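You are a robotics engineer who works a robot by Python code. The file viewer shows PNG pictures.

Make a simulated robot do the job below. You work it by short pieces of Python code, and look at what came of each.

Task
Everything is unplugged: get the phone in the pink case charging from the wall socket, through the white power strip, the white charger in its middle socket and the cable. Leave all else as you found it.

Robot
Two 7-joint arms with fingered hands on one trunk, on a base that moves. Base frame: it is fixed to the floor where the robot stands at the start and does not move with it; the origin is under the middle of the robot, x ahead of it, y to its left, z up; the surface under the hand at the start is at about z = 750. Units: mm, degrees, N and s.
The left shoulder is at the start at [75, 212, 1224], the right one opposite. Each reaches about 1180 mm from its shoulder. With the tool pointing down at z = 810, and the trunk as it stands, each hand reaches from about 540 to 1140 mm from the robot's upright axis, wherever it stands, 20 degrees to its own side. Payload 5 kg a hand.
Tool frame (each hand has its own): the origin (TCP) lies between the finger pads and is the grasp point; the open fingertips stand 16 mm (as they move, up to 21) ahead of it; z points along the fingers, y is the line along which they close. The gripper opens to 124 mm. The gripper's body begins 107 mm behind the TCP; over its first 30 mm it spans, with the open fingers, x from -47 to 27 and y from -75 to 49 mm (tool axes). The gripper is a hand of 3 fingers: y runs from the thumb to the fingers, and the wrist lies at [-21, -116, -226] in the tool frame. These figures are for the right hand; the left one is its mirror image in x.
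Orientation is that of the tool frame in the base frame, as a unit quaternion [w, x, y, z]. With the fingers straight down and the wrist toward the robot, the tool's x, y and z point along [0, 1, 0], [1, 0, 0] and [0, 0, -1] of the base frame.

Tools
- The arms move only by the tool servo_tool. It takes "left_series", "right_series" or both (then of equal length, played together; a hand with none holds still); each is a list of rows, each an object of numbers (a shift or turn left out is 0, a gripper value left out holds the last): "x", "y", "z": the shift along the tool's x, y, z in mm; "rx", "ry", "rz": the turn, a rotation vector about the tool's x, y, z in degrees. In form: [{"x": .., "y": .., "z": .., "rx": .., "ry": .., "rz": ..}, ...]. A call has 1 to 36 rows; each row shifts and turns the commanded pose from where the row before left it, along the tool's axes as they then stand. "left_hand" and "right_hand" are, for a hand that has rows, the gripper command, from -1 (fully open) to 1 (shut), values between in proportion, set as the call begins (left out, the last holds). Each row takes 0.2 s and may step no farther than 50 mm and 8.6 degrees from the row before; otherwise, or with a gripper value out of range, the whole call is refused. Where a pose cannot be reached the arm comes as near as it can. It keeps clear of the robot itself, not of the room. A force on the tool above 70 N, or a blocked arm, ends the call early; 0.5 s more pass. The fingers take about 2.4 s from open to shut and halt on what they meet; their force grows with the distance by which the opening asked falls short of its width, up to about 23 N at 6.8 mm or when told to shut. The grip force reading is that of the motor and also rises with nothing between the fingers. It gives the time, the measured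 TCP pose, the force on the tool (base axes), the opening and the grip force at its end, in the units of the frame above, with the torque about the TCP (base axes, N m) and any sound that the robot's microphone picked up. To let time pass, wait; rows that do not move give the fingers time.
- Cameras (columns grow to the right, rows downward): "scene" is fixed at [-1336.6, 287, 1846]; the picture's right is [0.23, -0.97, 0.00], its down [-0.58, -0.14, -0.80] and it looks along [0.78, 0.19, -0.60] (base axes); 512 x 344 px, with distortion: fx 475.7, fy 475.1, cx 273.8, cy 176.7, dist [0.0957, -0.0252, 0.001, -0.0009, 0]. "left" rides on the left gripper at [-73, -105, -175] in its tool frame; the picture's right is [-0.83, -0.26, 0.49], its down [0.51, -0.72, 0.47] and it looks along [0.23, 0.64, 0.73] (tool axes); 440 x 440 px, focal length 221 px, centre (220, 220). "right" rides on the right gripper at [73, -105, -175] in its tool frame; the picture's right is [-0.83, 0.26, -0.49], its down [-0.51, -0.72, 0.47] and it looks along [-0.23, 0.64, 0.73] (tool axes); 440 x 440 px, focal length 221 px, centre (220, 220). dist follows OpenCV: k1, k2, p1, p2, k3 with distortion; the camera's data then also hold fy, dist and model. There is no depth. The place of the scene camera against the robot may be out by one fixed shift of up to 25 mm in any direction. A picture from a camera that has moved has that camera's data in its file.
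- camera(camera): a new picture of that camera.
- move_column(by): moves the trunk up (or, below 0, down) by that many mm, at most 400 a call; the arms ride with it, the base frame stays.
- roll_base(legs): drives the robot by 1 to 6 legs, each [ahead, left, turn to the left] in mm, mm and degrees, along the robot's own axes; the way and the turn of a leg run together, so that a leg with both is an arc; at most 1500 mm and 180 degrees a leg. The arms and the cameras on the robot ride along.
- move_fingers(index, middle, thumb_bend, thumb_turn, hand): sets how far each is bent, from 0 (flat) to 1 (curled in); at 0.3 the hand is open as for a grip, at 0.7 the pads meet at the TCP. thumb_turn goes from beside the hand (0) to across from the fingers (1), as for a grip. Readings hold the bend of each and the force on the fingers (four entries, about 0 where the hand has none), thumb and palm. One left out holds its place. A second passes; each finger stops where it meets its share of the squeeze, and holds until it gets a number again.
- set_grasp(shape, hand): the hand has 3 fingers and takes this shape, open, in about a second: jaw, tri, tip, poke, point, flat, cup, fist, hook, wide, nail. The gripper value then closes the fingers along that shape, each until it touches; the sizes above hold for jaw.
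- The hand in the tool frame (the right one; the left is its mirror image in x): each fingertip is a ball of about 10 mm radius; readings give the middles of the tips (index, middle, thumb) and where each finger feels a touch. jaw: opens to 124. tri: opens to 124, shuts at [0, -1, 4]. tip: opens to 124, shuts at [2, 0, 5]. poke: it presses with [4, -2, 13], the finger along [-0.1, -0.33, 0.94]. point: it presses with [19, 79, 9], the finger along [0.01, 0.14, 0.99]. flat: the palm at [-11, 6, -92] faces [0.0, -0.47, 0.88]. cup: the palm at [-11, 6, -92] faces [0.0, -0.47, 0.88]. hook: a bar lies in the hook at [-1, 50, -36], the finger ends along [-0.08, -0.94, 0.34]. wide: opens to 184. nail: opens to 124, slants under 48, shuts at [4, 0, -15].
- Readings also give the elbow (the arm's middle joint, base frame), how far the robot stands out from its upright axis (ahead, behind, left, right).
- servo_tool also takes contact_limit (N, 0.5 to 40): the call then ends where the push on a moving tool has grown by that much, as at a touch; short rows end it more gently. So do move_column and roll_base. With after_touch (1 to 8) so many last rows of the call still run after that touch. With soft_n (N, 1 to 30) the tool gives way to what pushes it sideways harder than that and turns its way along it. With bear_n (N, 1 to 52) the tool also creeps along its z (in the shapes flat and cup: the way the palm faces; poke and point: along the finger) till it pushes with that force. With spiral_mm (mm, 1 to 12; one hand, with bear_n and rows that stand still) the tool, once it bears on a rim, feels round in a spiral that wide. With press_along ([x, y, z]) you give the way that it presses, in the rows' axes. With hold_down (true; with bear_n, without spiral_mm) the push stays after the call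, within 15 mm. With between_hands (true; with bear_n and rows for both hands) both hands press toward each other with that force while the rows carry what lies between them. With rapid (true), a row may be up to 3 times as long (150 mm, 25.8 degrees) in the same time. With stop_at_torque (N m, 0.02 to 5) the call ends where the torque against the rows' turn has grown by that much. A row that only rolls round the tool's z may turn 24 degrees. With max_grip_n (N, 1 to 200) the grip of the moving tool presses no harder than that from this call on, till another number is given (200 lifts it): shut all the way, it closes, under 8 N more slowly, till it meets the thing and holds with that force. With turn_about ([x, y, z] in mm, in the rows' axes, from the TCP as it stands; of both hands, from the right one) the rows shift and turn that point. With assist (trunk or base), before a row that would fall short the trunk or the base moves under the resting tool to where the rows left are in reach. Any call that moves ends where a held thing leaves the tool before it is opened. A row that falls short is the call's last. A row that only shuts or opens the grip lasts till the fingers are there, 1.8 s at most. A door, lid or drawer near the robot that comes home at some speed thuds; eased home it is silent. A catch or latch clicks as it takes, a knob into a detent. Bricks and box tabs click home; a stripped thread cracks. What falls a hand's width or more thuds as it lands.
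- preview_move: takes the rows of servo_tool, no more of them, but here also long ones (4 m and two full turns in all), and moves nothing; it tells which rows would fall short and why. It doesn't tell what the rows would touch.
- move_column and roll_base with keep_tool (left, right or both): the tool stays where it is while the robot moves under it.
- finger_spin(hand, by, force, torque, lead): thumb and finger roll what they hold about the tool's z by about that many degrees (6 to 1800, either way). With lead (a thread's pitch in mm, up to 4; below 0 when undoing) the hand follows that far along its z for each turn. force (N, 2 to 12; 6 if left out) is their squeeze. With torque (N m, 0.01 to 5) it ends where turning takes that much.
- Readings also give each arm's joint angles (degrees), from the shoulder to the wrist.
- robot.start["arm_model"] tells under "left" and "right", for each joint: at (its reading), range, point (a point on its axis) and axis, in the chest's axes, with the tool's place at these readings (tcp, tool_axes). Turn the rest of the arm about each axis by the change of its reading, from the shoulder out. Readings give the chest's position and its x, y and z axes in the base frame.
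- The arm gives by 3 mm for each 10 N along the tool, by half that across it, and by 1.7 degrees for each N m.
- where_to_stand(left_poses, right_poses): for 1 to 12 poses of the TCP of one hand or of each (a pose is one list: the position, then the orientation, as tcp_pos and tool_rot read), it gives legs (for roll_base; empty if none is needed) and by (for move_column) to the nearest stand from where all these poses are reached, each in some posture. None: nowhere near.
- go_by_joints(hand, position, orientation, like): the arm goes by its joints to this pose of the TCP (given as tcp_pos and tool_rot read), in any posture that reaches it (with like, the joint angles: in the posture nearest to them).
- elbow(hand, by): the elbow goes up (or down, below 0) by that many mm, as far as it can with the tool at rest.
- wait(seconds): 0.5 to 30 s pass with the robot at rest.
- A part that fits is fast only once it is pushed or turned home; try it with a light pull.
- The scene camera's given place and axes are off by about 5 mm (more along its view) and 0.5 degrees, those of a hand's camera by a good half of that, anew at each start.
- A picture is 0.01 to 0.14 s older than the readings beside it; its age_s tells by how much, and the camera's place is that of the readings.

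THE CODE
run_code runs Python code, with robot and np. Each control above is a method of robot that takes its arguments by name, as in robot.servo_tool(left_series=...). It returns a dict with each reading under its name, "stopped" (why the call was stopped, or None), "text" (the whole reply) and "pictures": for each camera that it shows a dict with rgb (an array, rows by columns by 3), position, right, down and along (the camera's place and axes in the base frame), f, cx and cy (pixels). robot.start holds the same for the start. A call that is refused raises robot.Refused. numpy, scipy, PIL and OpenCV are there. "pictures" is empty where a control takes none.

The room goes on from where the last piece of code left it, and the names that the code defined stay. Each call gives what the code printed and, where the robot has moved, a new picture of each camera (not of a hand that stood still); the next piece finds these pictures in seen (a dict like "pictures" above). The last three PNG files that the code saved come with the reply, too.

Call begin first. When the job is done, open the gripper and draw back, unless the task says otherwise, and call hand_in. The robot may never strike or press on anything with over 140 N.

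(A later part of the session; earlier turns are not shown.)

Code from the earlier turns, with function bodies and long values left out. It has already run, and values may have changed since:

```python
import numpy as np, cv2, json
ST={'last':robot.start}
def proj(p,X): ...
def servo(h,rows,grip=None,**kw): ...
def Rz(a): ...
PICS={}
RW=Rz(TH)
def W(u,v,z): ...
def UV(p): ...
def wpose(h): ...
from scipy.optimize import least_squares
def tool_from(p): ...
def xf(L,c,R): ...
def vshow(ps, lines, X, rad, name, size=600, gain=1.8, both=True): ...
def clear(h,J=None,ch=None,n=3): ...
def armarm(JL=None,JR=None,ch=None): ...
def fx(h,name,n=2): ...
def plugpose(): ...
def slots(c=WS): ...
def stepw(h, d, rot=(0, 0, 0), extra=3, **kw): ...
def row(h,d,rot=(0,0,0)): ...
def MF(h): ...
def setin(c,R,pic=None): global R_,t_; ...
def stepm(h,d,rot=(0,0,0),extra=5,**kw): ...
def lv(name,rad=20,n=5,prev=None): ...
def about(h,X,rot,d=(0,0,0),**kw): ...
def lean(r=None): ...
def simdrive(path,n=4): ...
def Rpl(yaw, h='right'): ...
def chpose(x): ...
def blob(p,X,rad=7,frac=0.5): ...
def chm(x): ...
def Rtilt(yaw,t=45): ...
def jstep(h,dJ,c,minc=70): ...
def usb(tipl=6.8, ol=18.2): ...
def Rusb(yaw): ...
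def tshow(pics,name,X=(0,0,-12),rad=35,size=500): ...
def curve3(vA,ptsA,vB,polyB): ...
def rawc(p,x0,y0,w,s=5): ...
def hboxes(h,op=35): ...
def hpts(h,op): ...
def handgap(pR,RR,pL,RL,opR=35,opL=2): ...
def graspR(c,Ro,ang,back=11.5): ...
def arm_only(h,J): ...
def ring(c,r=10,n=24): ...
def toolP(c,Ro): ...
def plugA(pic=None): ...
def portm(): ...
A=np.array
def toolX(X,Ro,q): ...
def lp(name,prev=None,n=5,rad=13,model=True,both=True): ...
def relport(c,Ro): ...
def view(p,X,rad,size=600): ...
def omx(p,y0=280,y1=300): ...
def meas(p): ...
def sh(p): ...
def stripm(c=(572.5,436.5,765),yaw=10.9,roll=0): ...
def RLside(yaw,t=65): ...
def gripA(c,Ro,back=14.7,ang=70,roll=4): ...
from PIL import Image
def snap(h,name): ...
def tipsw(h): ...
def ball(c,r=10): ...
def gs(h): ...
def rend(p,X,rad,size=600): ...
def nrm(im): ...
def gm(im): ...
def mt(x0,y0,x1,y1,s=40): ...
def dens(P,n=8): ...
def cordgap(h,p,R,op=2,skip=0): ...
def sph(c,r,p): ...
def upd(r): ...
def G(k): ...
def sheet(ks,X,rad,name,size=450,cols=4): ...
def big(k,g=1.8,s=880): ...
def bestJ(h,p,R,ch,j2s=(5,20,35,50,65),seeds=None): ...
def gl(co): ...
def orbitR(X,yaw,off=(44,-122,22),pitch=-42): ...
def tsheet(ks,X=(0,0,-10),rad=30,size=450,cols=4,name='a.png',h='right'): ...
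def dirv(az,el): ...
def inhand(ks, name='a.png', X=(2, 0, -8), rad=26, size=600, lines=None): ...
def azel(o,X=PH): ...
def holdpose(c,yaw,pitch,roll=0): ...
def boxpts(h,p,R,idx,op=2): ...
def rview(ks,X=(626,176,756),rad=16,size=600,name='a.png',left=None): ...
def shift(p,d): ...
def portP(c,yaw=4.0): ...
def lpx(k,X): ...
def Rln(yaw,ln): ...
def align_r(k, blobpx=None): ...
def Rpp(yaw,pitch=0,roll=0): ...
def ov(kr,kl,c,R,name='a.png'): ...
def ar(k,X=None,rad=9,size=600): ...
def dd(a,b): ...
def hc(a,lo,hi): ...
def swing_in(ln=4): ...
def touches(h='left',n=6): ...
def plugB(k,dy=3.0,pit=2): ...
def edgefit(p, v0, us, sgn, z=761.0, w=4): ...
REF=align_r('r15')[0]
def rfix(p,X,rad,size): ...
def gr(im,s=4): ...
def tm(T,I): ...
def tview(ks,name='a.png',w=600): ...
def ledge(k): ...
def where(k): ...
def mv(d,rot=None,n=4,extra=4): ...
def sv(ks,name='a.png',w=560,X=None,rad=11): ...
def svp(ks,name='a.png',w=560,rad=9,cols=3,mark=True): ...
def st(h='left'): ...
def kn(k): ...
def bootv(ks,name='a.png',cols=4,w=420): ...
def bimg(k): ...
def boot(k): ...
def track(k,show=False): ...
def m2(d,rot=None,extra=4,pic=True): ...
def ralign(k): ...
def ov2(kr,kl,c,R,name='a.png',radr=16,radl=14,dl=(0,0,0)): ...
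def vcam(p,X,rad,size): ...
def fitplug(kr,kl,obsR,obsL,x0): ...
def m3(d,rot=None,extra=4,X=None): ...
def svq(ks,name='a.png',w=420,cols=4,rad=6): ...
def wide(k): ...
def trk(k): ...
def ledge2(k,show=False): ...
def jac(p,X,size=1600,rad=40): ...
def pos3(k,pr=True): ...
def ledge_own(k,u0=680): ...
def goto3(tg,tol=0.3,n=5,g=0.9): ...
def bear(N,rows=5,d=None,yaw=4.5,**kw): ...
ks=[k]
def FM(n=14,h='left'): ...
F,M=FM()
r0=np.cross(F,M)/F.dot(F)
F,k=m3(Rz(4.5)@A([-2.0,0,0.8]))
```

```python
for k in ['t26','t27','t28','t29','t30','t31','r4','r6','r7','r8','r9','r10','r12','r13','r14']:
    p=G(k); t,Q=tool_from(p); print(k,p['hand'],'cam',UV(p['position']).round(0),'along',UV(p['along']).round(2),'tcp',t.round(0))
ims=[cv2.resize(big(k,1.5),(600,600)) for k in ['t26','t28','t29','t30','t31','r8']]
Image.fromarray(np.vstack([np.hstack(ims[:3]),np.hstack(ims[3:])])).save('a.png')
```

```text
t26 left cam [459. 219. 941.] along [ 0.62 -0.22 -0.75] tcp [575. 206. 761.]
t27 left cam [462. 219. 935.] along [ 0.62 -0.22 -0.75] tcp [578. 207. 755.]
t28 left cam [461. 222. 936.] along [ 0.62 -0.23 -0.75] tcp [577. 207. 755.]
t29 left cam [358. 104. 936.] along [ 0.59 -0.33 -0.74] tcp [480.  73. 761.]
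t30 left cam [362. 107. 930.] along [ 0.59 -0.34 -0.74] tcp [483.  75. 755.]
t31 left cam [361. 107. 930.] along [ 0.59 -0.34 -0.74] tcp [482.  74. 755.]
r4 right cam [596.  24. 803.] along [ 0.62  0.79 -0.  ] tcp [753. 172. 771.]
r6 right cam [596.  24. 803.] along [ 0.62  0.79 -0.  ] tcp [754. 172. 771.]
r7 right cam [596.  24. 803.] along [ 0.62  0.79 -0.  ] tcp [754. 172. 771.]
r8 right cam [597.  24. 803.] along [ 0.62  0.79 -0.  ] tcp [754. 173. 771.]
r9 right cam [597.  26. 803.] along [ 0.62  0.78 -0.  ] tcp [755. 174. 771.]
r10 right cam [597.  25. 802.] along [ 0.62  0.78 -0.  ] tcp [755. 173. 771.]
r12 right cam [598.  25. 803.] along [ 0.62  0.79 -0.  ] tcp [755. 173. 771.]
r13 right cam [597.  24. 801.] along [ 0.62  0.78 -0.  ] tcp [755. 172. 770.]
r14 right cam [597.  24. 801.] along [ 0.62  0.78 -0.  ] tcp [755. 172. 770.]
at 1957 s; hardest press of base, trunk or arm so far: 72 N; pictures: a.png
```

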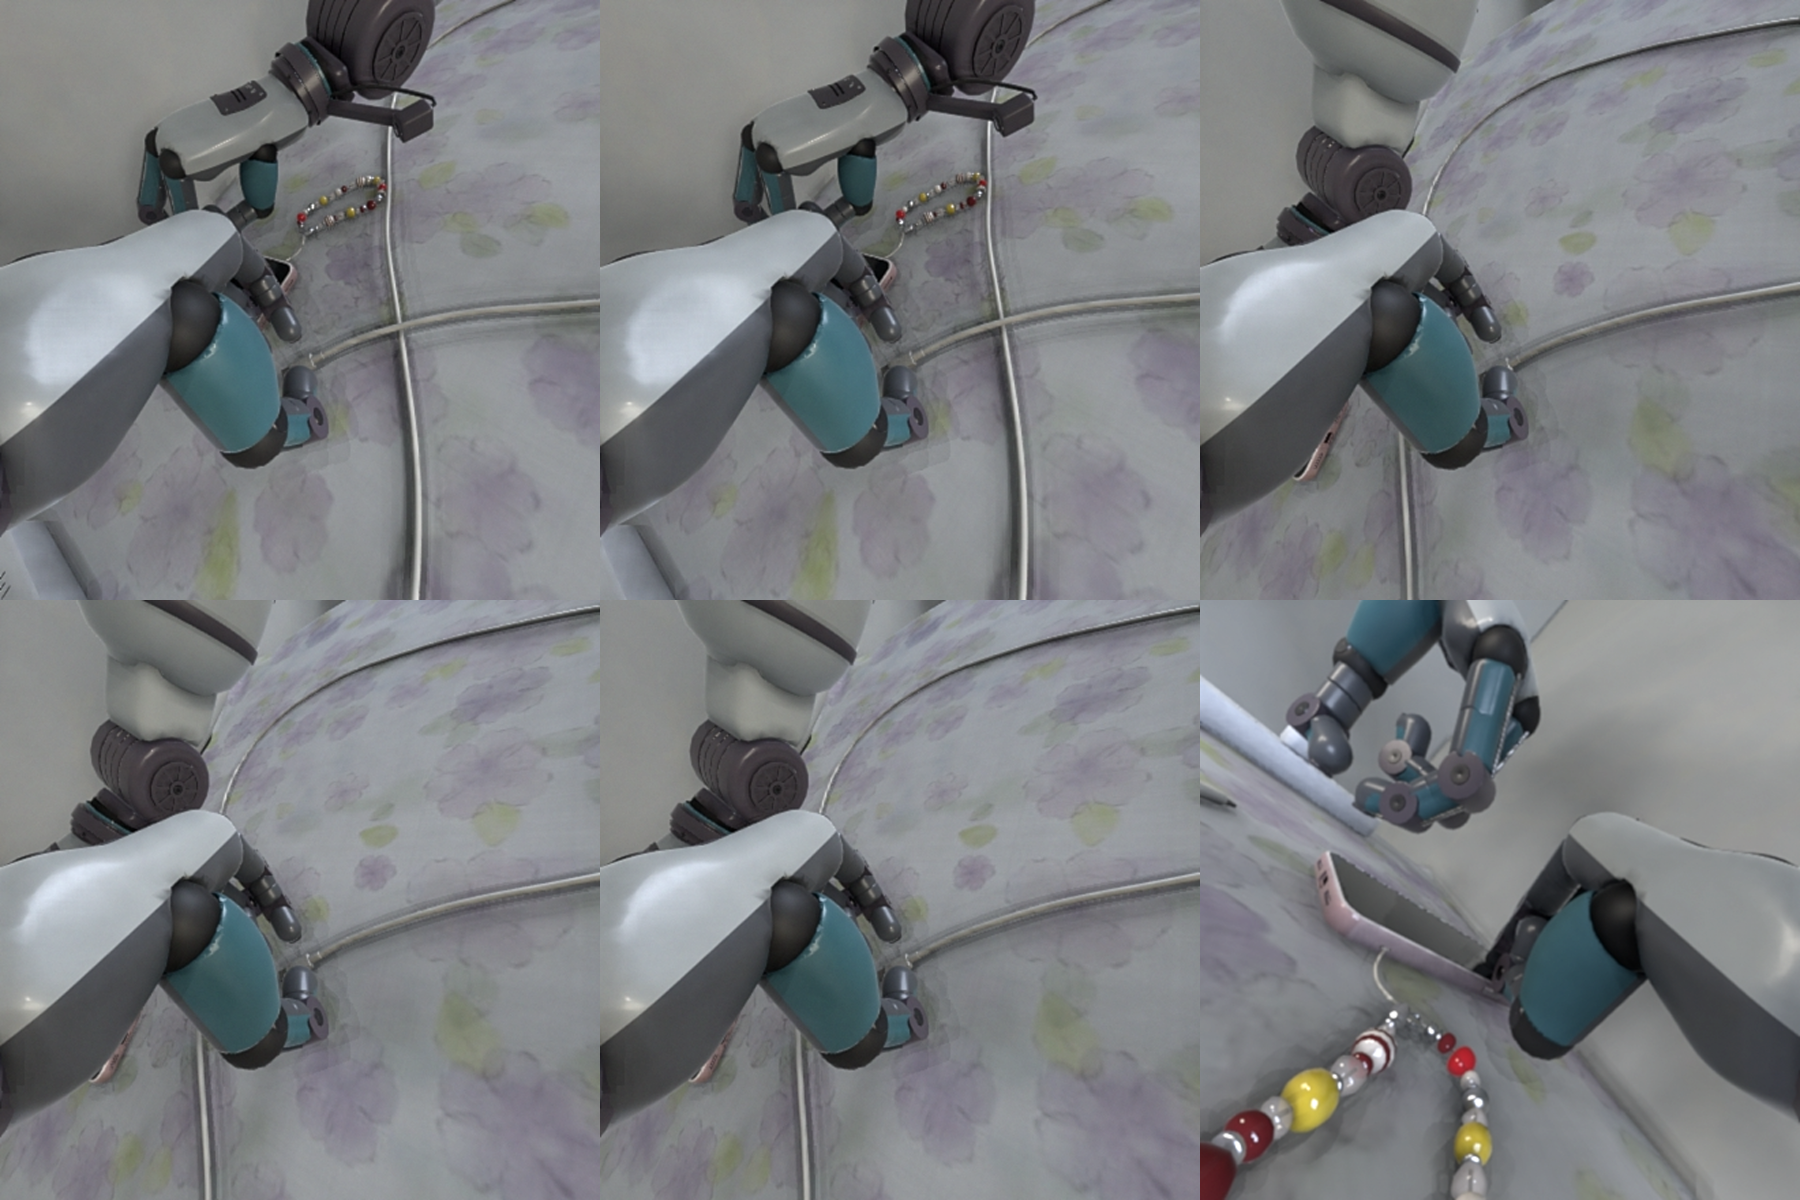

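```python
F=stepm('left',(-10,0,1),extra=2)
r=servo('left',[{}]*6,grip=1,max_grip_n=12); st(); touches()
pR,RR=wpose('right'); pL,RLf=wpose('left')
for d in [(0,0,0),(0,0,50),(5,-20,60),(10,-35,90),(10,-35,110),(10,-50,100),(10,-60,90)]:
    p=pL+A(d); X=p+A([2,0,6.]); a=X-UV(REF['position'])
    print(d,handgap(pR,RR,p,RLf),'dist',np.linalg.norm(a).round(),'el',np.degrees(np.arcsin(a[2]/np.linalg.norm(a))).round(),'pix',proj(REF,W(*X)[None])[0].round())
print(clear('left'),armarm())
```

```text
[609.39 178.37 749.6 ] F [-0.4   0.05 -0.05] M [-0.01, 0.04, 0.04] 0.6  
  w 0.3 grip None {'gripper_force': 12.4, 'bend': [0.75, 1.0, 0.52, 1.0], 'finger forces': [12.2, 0.0, 0.0, 0.0, 14.3, 0.0], 'fingertips': [[-5.8, 10.0, -13.7], [12.2, -2.3, -71.4], [-4.4, -13.3, -16.0]], 'touch': [[-4.0, 2.6, -5.8], None, [-2.7, -6.6, -6.9]]}
touch [[-1.4, 2.8, -6.1], [-2.9, -6.0, -7.5]] roll 9.2 w 0.4
(0, 0, 0) (np.float64(16.70301340321354), 4) dist 162.0 el -16.0 pix [ 56. 182.]
(0, 0, 50) (np.float64(20.075904928489788), 4) dist 155.0 el 2.0 pix [111. 117.]
(5, -20, 60) (np.float64(11.821122215571803), 4) dist 137.0 el 6.0 pix [136. 112.]
(10, -35, 90) (np.float64(13.536479565546895), 2) dist 129.0 el 20.0 pix [190.  74.]
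(10, -35, 110) (np.float64(17.176986604109473), 2) dist 138.0 el 28.0 pix [216.  42.]
(10, -50, 100) (np.float64(15.5480356566389), 2) dist 120.0 el 27.0 pix [217.  52.]
(10, -60, 90) (np.float64(13.463681295655704), 2) dist 107.0 el 24.0 pix [213.  66.]
[(0, 'arc', 'fore'), (57, 'phone', 'hand'), (66, 'table', 'hand')] (51, 'hand', 'hand')
at 1965 s; hardest press of base, trunk or arm so far: 72 N; pictures: scene, left
```

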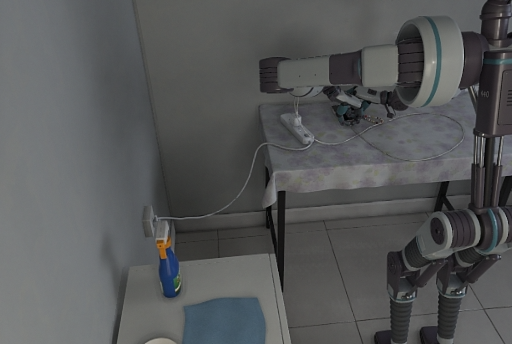

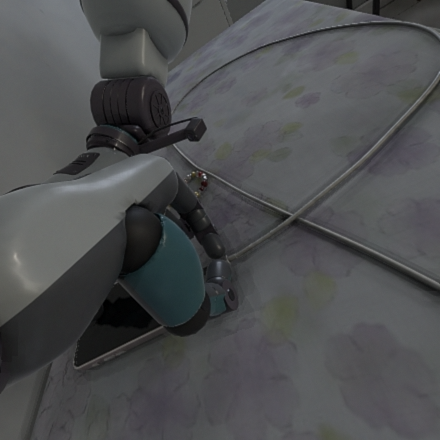

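```python
pL,RLf=wpose('left'); PL0=(pL.copy(),RLf.copy())
for i,d in enumerate([(0,0,25),(0,-10,25),(0,-10,25),(0,-10,30)]):
    r=servo('left',[row('left',A(d)/3.)]*3+[{}]*3,contact_limit=3); print(wpose('left')[0],MF('left'),r['stopped'])
    if r['stopped']: break
    fx('right','u%d'%(10+i),6); fx('left','u%dl'%(10+i),2)
ims=[]
for i in range(4):
    k='u%d'%(10+i); t,Q=tool_from(G(k+'l')); im,_=rend(G(k),t+Q@A([-2,0,-6.]),24,800); ims.append(nrm(im))
Image.fromarray(np.vstack([np.hstack(ims[:2]),np.hstack(ims[2:])])).save('a.png')
```

```text
[610.24 178.91 774.6 ] [-0.27  0.05 -0.03] None
[609.48 167.99 800.4 ] [-0.1   0.44 -0.03] None
[609.47 157.64 826.3 ] [-0.3  -0.01 -0.01] None
[609.22 148.35 854.9 ] [-0.28  0.18  0.25] None
at 1974 s; hardest press of base, trunk or arm so far: 72 N; pictures: scene, left, a.png
```

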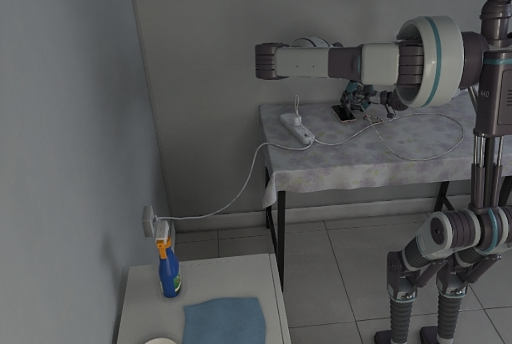

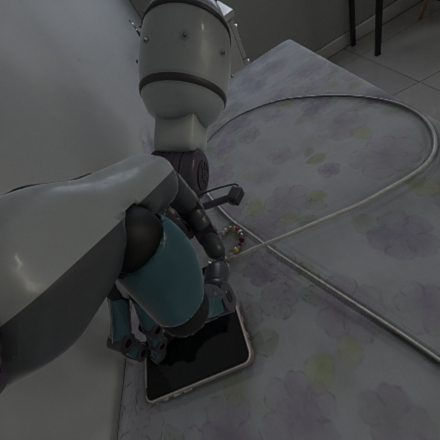

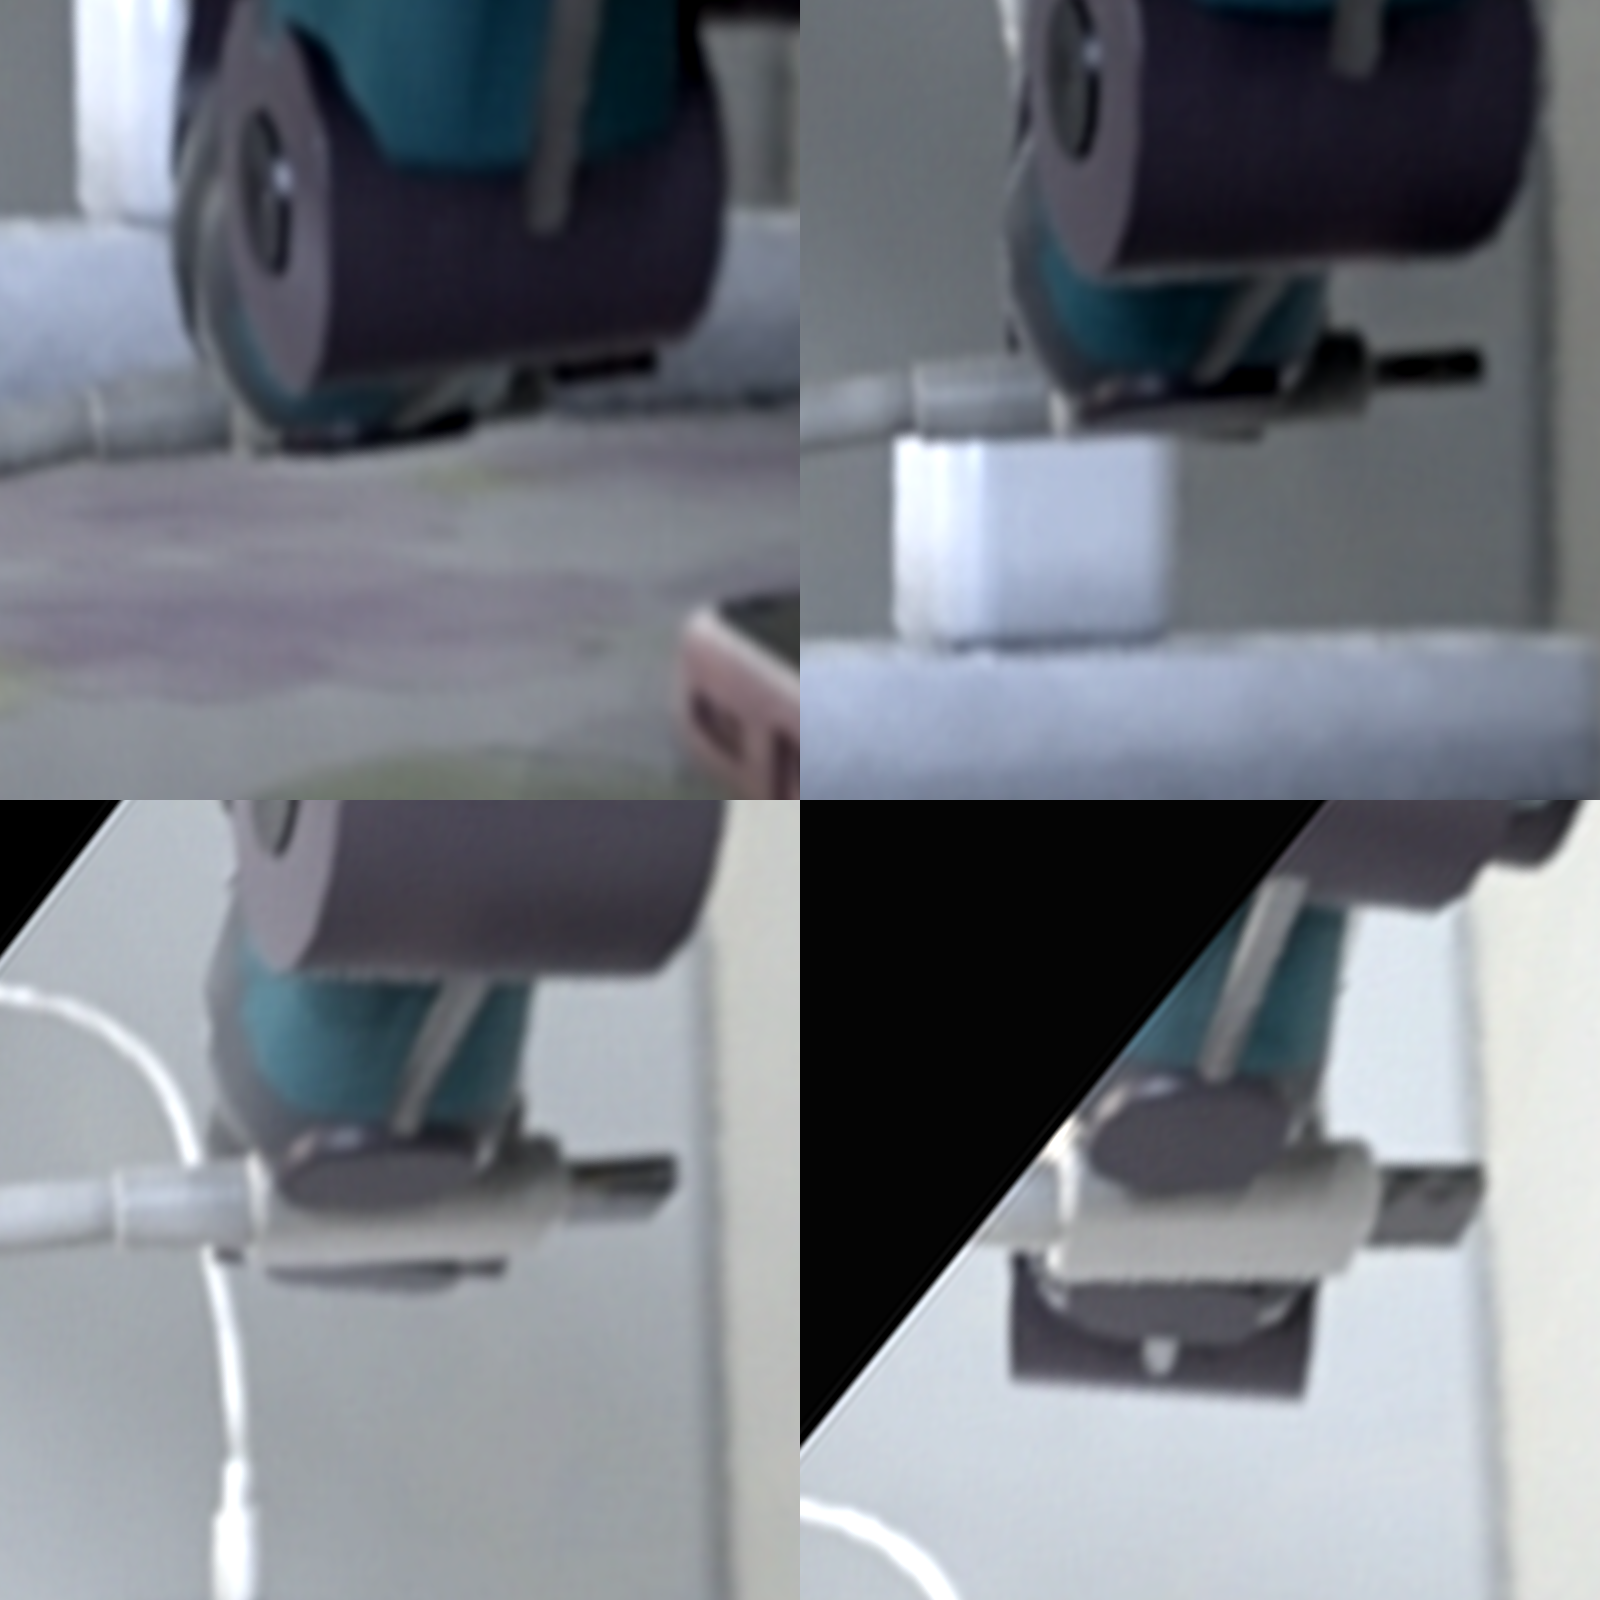

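```python
UK=['u10','u11','u12','u13']
VC={}; TQ={}
for k in UK:
    t,Q=tool_from(G(k+'l')); TQ[k]=(t,Q); VC[k]=vcam(G(k),t+Q@A([-2,0,-6.]),24,800)
obs={'u10':[((0,0,-26.7),(97,425),4)],
     'u11':[((0,0,-26.7),(117,398),2),((0,0,7),(680,365),3),((0,0,0),(570,372),4)],
     'u12':[((0,0,-26.7),(117,410),2),((0,0,7),(667,390),2),((0,0,0),(563,395),4),((-3.3,0,7),(677,375),3),((3.3,0,7),(655,404),4)],
     'u13':[((0,0,7),(672,405),2),((0,0,0),(575,407),3),((-3.3,0,7),(682,381),3),((3.3,0,7),(662,430),3),((0,0,-18.2),(262,412),5)]}
def inh(x,t,Q):
    # x: c in tool (3), yaw,pitch,roll relative to the level frame of the hand's present orientation
    return t+Q@x[:3], Rpp(x[3],x[4],x[5])
def res(x):
    r=[]
    for i,k in enumerate(UK):
        t,Q=TQ[k]; c,R=inh(x,t+x[6+3*i:9+3*i],Q)
        for s,px,sg in obs[k]: r+=list((proj(VC[k],(c+R@A(s,float))[None]@RW.T)[0]-px)/sg)
    return A(r+list(x[6:]/0.8)+[(x[1]+1.0)/1.0,x[5]/6])
s=least_squares(res,[7,-1,-6,0,3,0]+[0]*12); cov=np.linalg.inv(s.jac.T@s.jac); print(s.x.round(1),np.sqrt(np.diag(cov))[:6].round(1)); print(s.fun.round(1)); XI=s.x
ims=[]
for i,k in enumerate(UK):
    t,Q=TQ[k]; c,R=inh(XI,t+XI[6+3*i:9+3*i],Q); vshow([G(k)],xf(usb(7.0),c,R),t+Q@A([-2,0,-6.]),24,'a.png',size=800,gain=None,both=False); ims.append(A(Image.open('a.png')))
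Image.fromarray(np.vstack([np.hstack(ims[:2]),np.hstack(ims[2:])])).save('a.png')
inhand(['m36l','m42l','m76l'],'b.png',X=(10,8,-5),rad=16,size=600); print(TQ['u12'][1].round(3))
```

```text
[ 7.6 -0.2 -7.4  1.6  3.8 -1.3 -1.  -0.1 -0.6  0.3 -1.4  0.7  0.1  0.5  0.   0.6  0.5 -0.1] [0.4 0.6 0.4 1.2 0.3 1.8]
[ 0.4 -0.2  1.1  0.1 -0.7  0.1 -1.5 -0.  -0.2  0.2  0.3 -0.1 -1.8 -0.3  0.9  0.   0.3 -0.1  1.2  0.4 -4.1 -0.1  1.4 -0.2  0.3  0.   0.7 -0.6 -1.2 -0.1 -0.7
  0.4 -1.7  0.9  0.2  0.6  0.   0.7  0.6 -0.2  0.8 -0.2]
[[ 0.99  0.11 -0.04]
 [ 0.1  -0.99 -0.06]
 [-0.04  0.05 -1.  ]]
at 1974 s; hardest press of base, trunk or arm so far: 72 N; pictures: a.png, b.png
```

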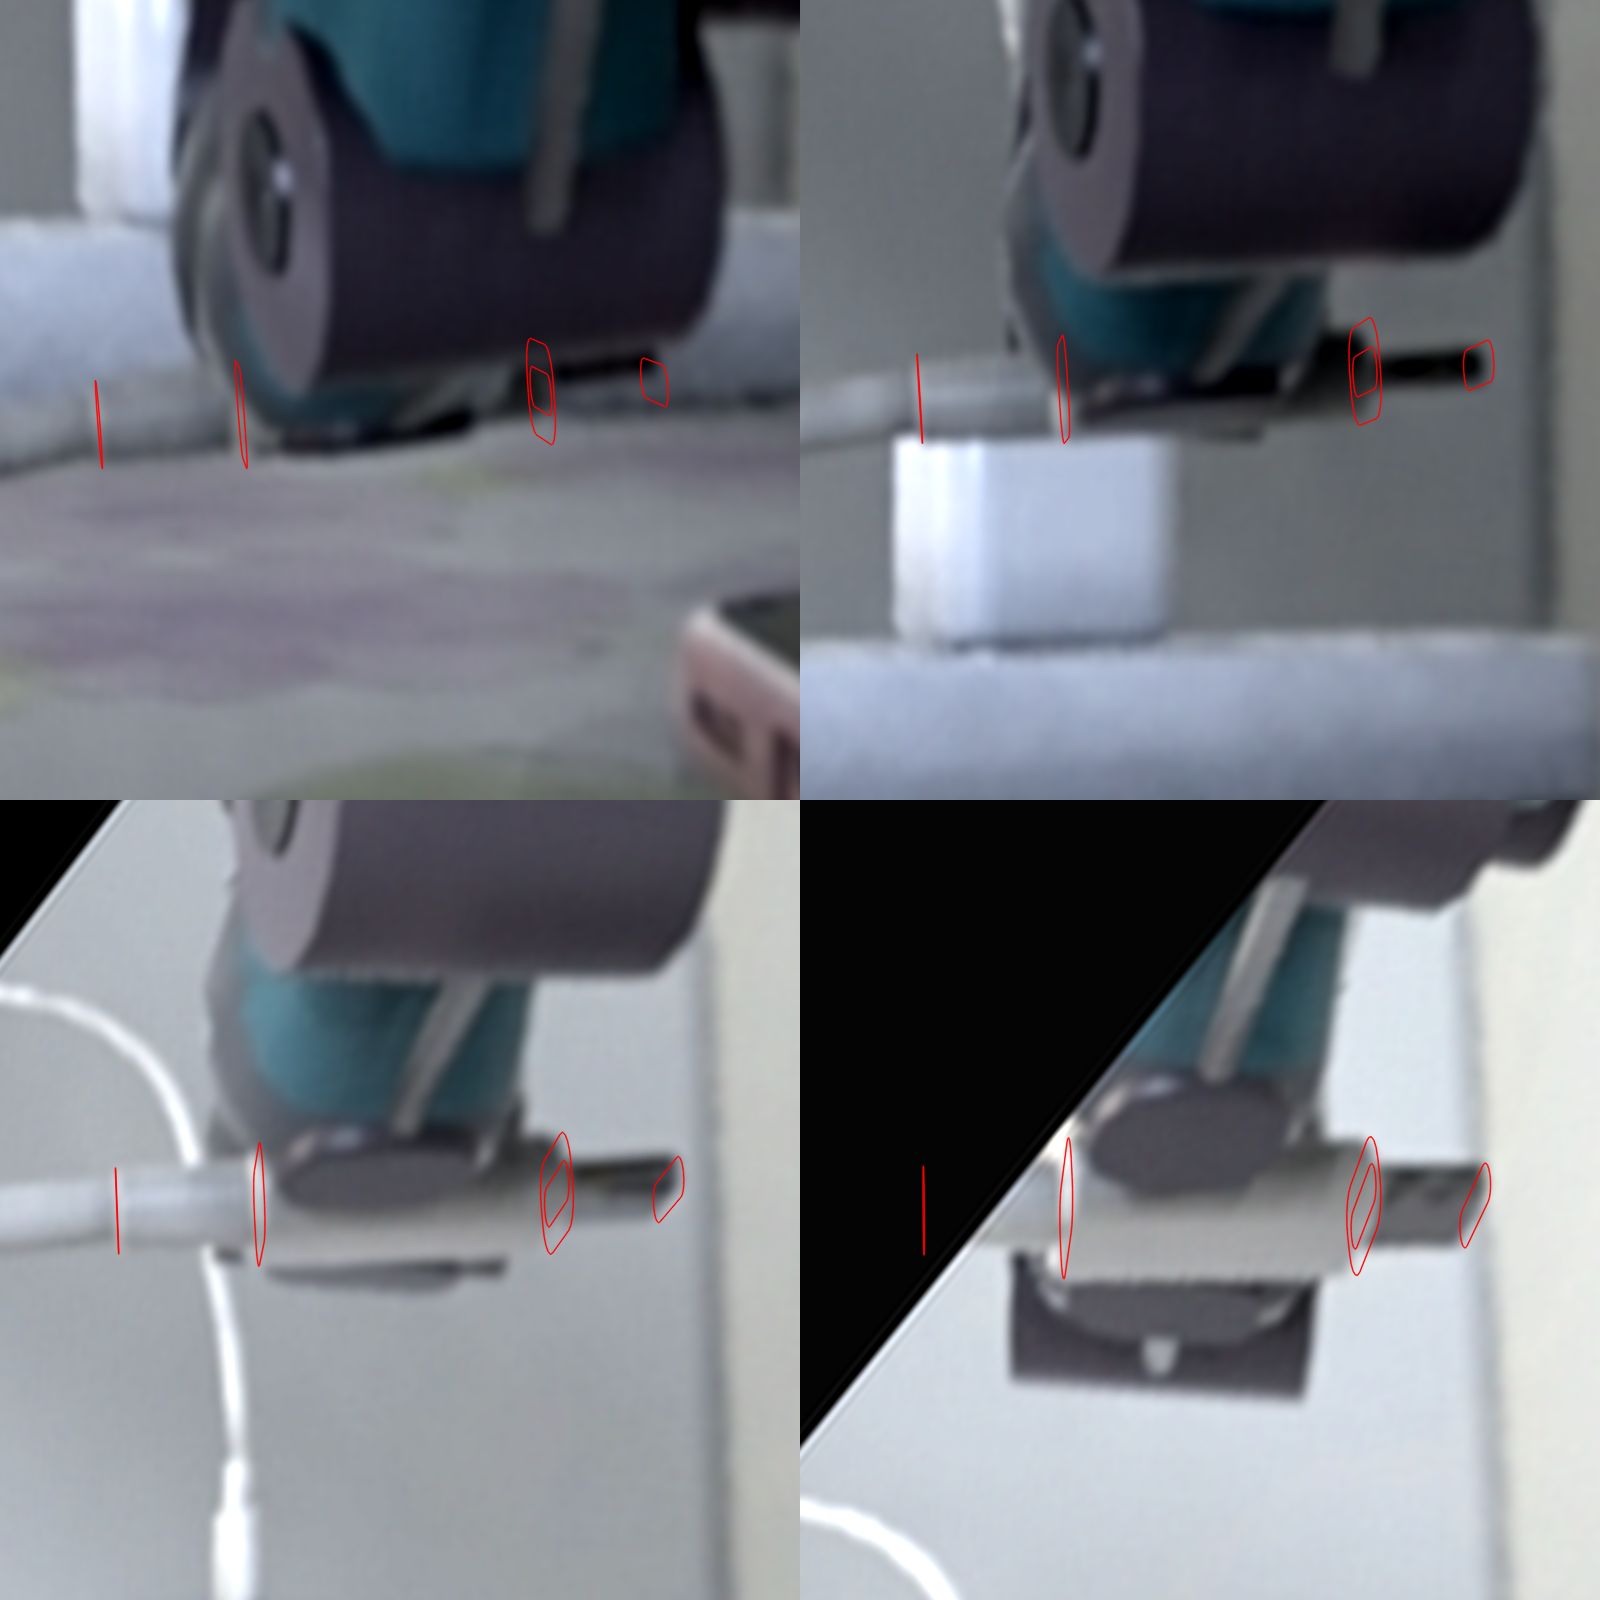

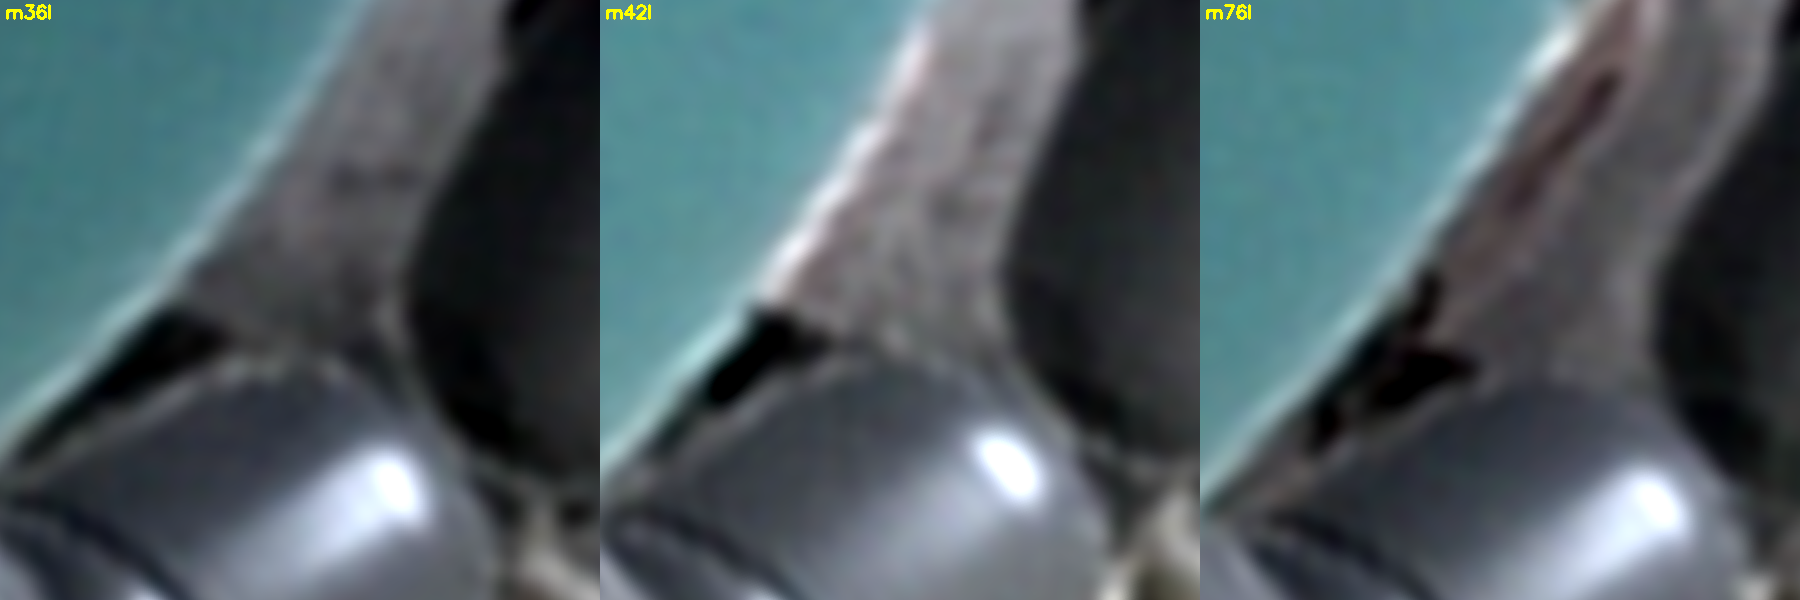

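```python
fx('left','u14l',10)
p=G('u14l'); print(ledge_own('u14l',650))
def face(p,c,yaw,w=45,h=9,sc=18):
    g=np.arange(-w*sc,w*sc)/sc; hz=np.arange(-h*sc,h*sc)/sc; e=Rz(yaw)@A([0,-1.,0])
    P=A(c,float)+g[None,:,None]*e-hz[:,None,None]*A([0,0,1.])
    m=proj(p,P@RW.T).astype(np.float32); im=nrm(cv2.remap(p['rgb'].astype(np.float32),m[...,0],m[...,1],cv2.INTER_LANCZOS4)).copy()
    for i in range(-w,w+1):
        x_=int((i+w)*sc); cv2.line(im,(x_,0),(x_,14 if i%5==0 else 6),(0,255,0) if i else (255,0,0),1)
    return im
def topv(p,c,z=761,w=50,sc=9):
    g=np.arange(-w*sc,w*sc)/sc; P=A([c[0],c[1],z],float)+g[None,:,None]*A([0,-1.,0])-g[:,None,None]*A([1.,0,0])
    m=proj(p,P@RW.T).astype(np.float32); return nrm(cv2.remap(p['rgb'].astype(np.float32),m[...,0],m[...,1],cv2.INTER_LANCZOS4))
Image.fromarray(np.vstack([face(G(k),(633,179,756),5.5) for k in ['u14l','u12l','u11l','u10l']])).save('a.png')
Image.fromarray(topv(p,(660,180))).save('b.png')
```

```text
(np.float64(215.14), np.float64(5.94), np.float64(0.04))
at 1974 s; hardest press of base, trunk or arm so far: 72 N; pictures: a.png, b.png
```

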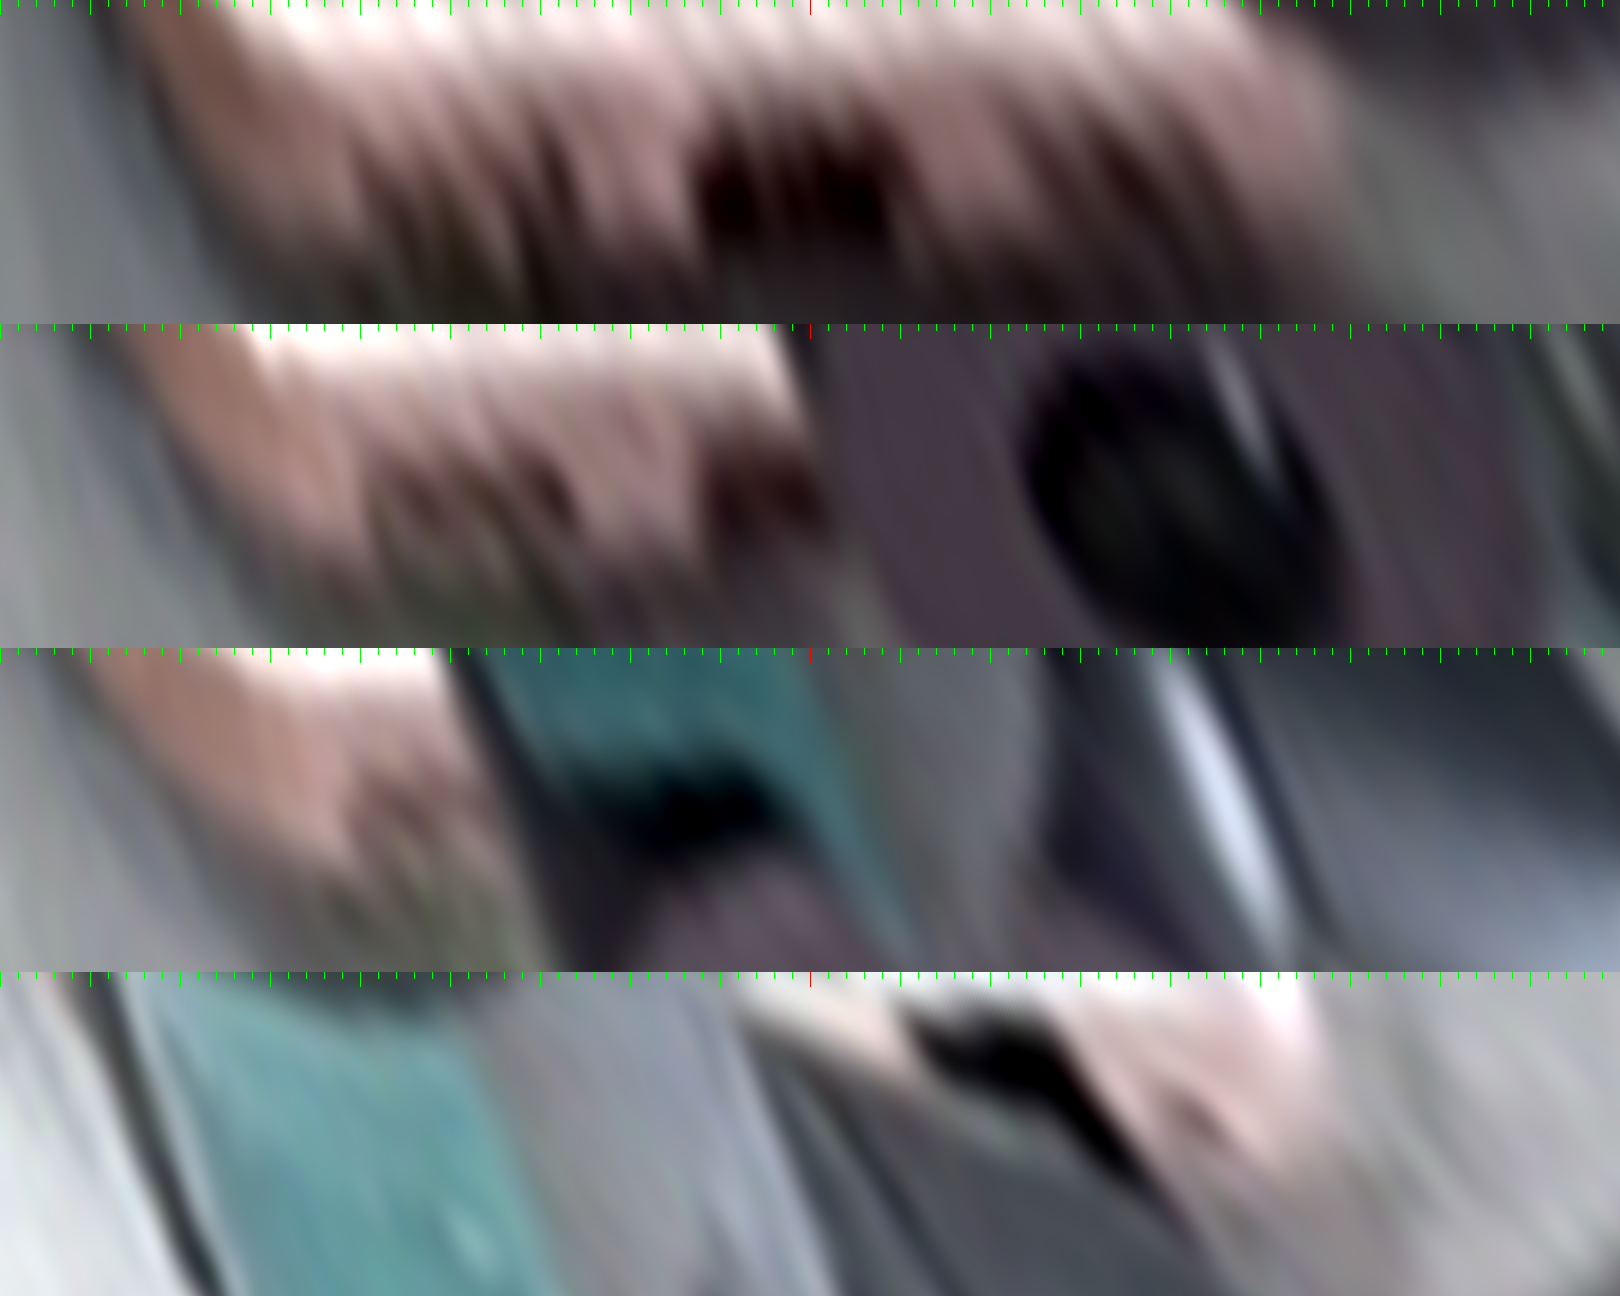

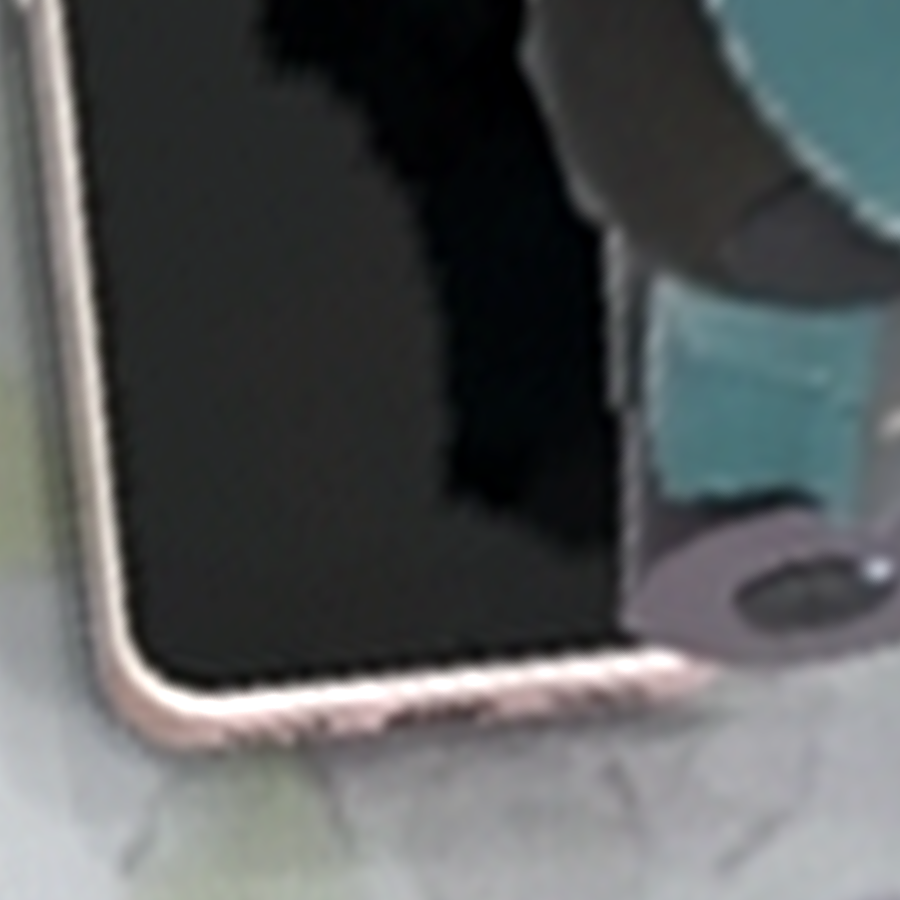

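```python
t,Q=TQ['u12']; CI=XI[:3].copy(); RI=Q.T@Rpp(XI[3],XI[4],XI[5])
def ovl(k,CI,RI,X=(0,2,-7),rad=24,size=800,extra=[]):
    t,Q=tool_from(G(k)); vshow([G(k)],xf(usb(7.0),t+Q@CI,Q@RI)+extra,t+Q@A(X,float),rad,'t1.png',size=size,gain=None,both=True); im=A(Image.open('t1.png')); import os; os.remove('t1.png'); return im
Image.fromarray(np.hstack([ovl('u10l',CI,RI),ovl('u14l',CI,RI)])).save('a.png')
```

```text
at 1974 s; hardest press of base, trunk or arm so far: 72 N; pictures: a.png
```

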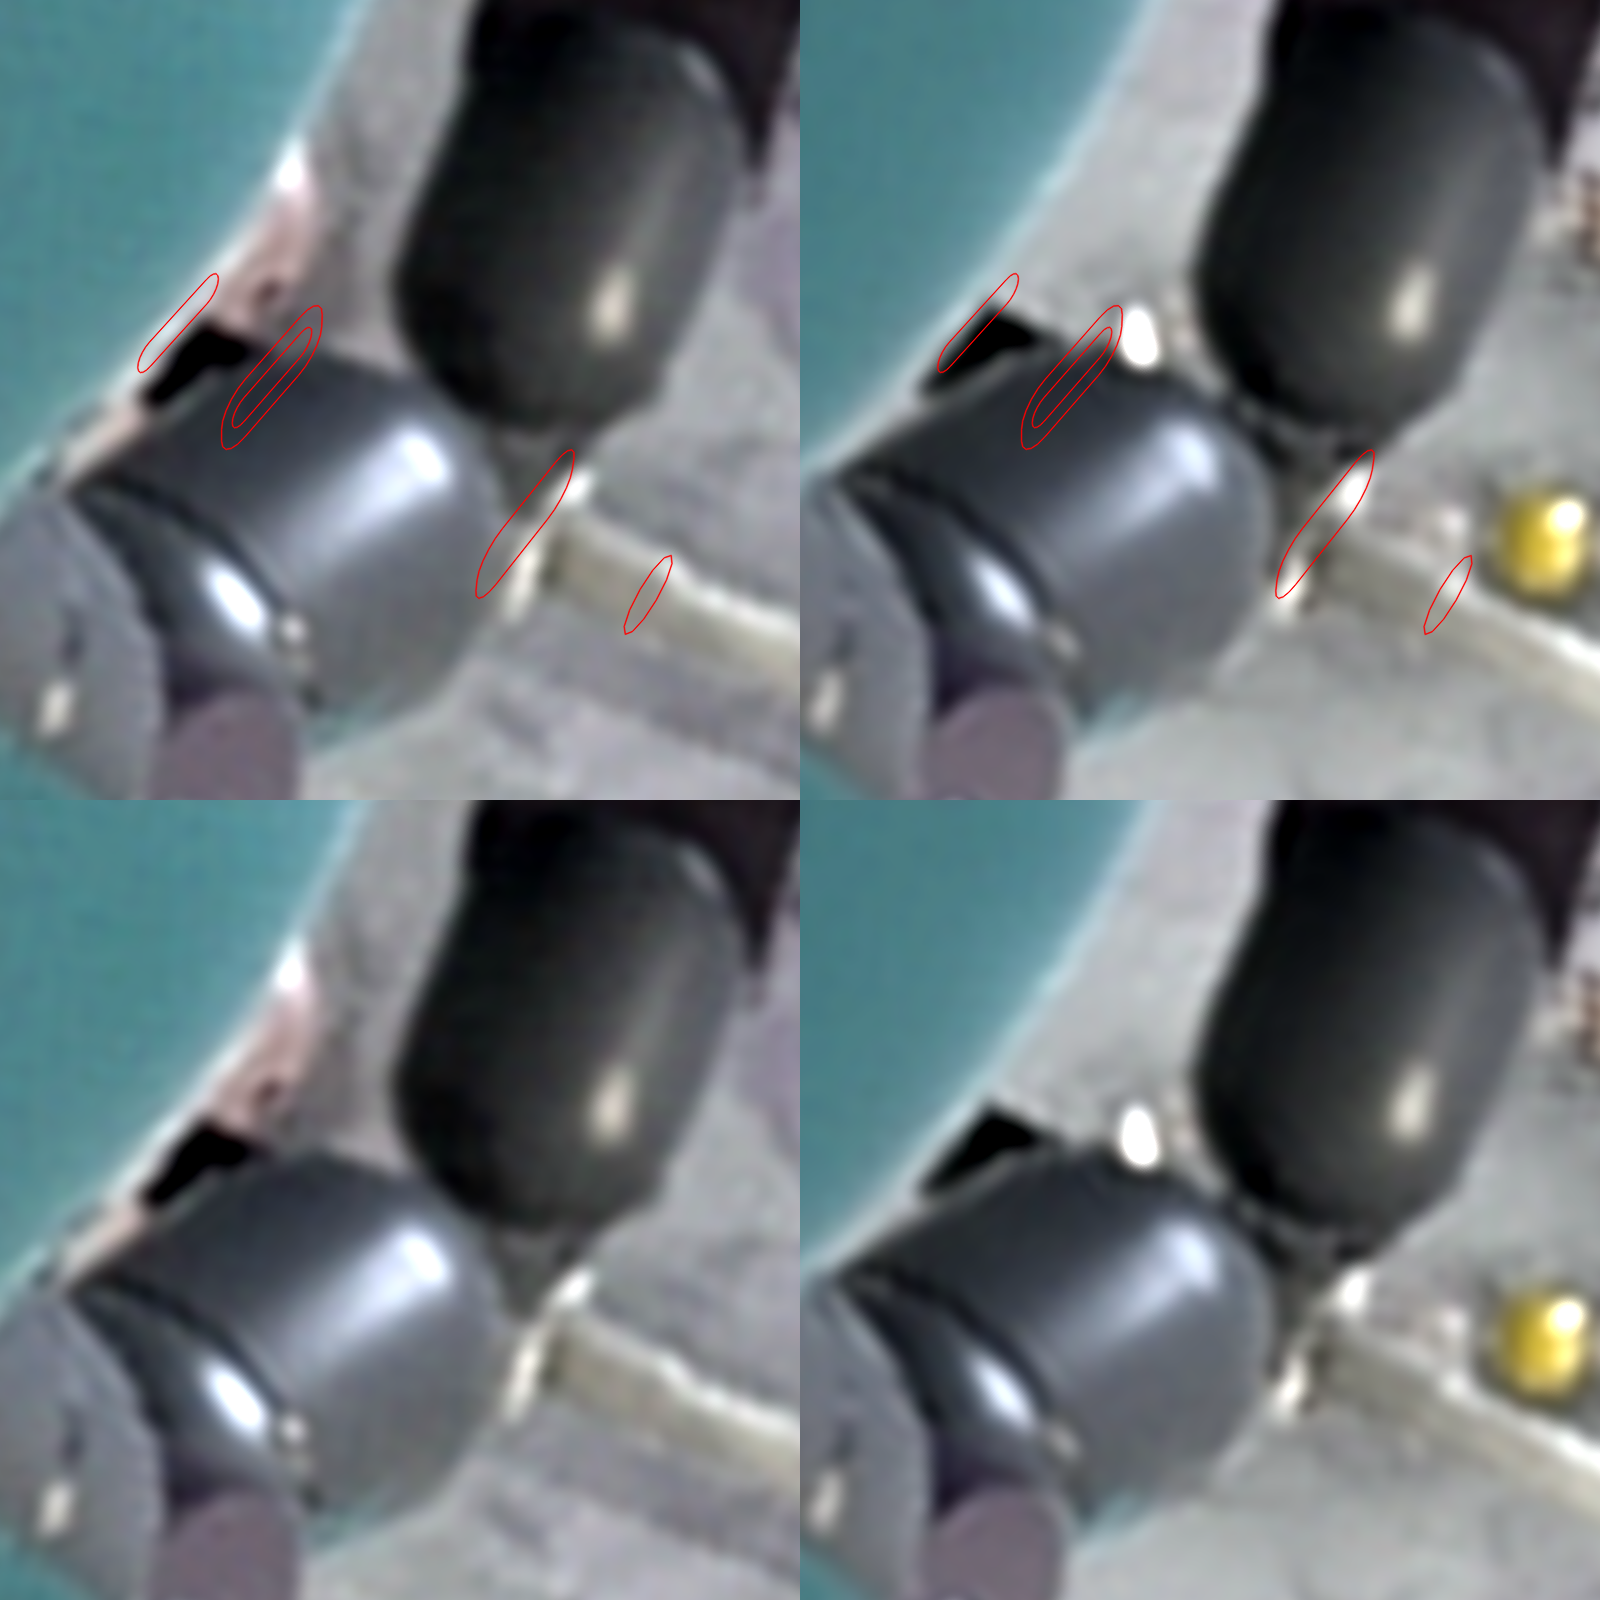

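```python
ims=[]
for k in ['u10l','u11l','u12l','u14l']:
    t,Q=tool_from(G(k)); im,_=rend(G(k),t+Q@A([0,2,-7.]),24,800); im=nrm(im).copy()
    for g in range(0,800,50): cv2.line(im,(g,0),(g,8),(0,255,0),1); cv2.line(im,(0,g),(8,g),(0,255,0),1)
    ims.append(im[200:700])
Image.fromarray(np.vstack([np.hstack(ims[:2]),np.hstack(ims[2:])])).save('a.png')
```

```text
at 1974 s; hardest press of base, trunk or arm so far: 72 N; pictures: a.png
```

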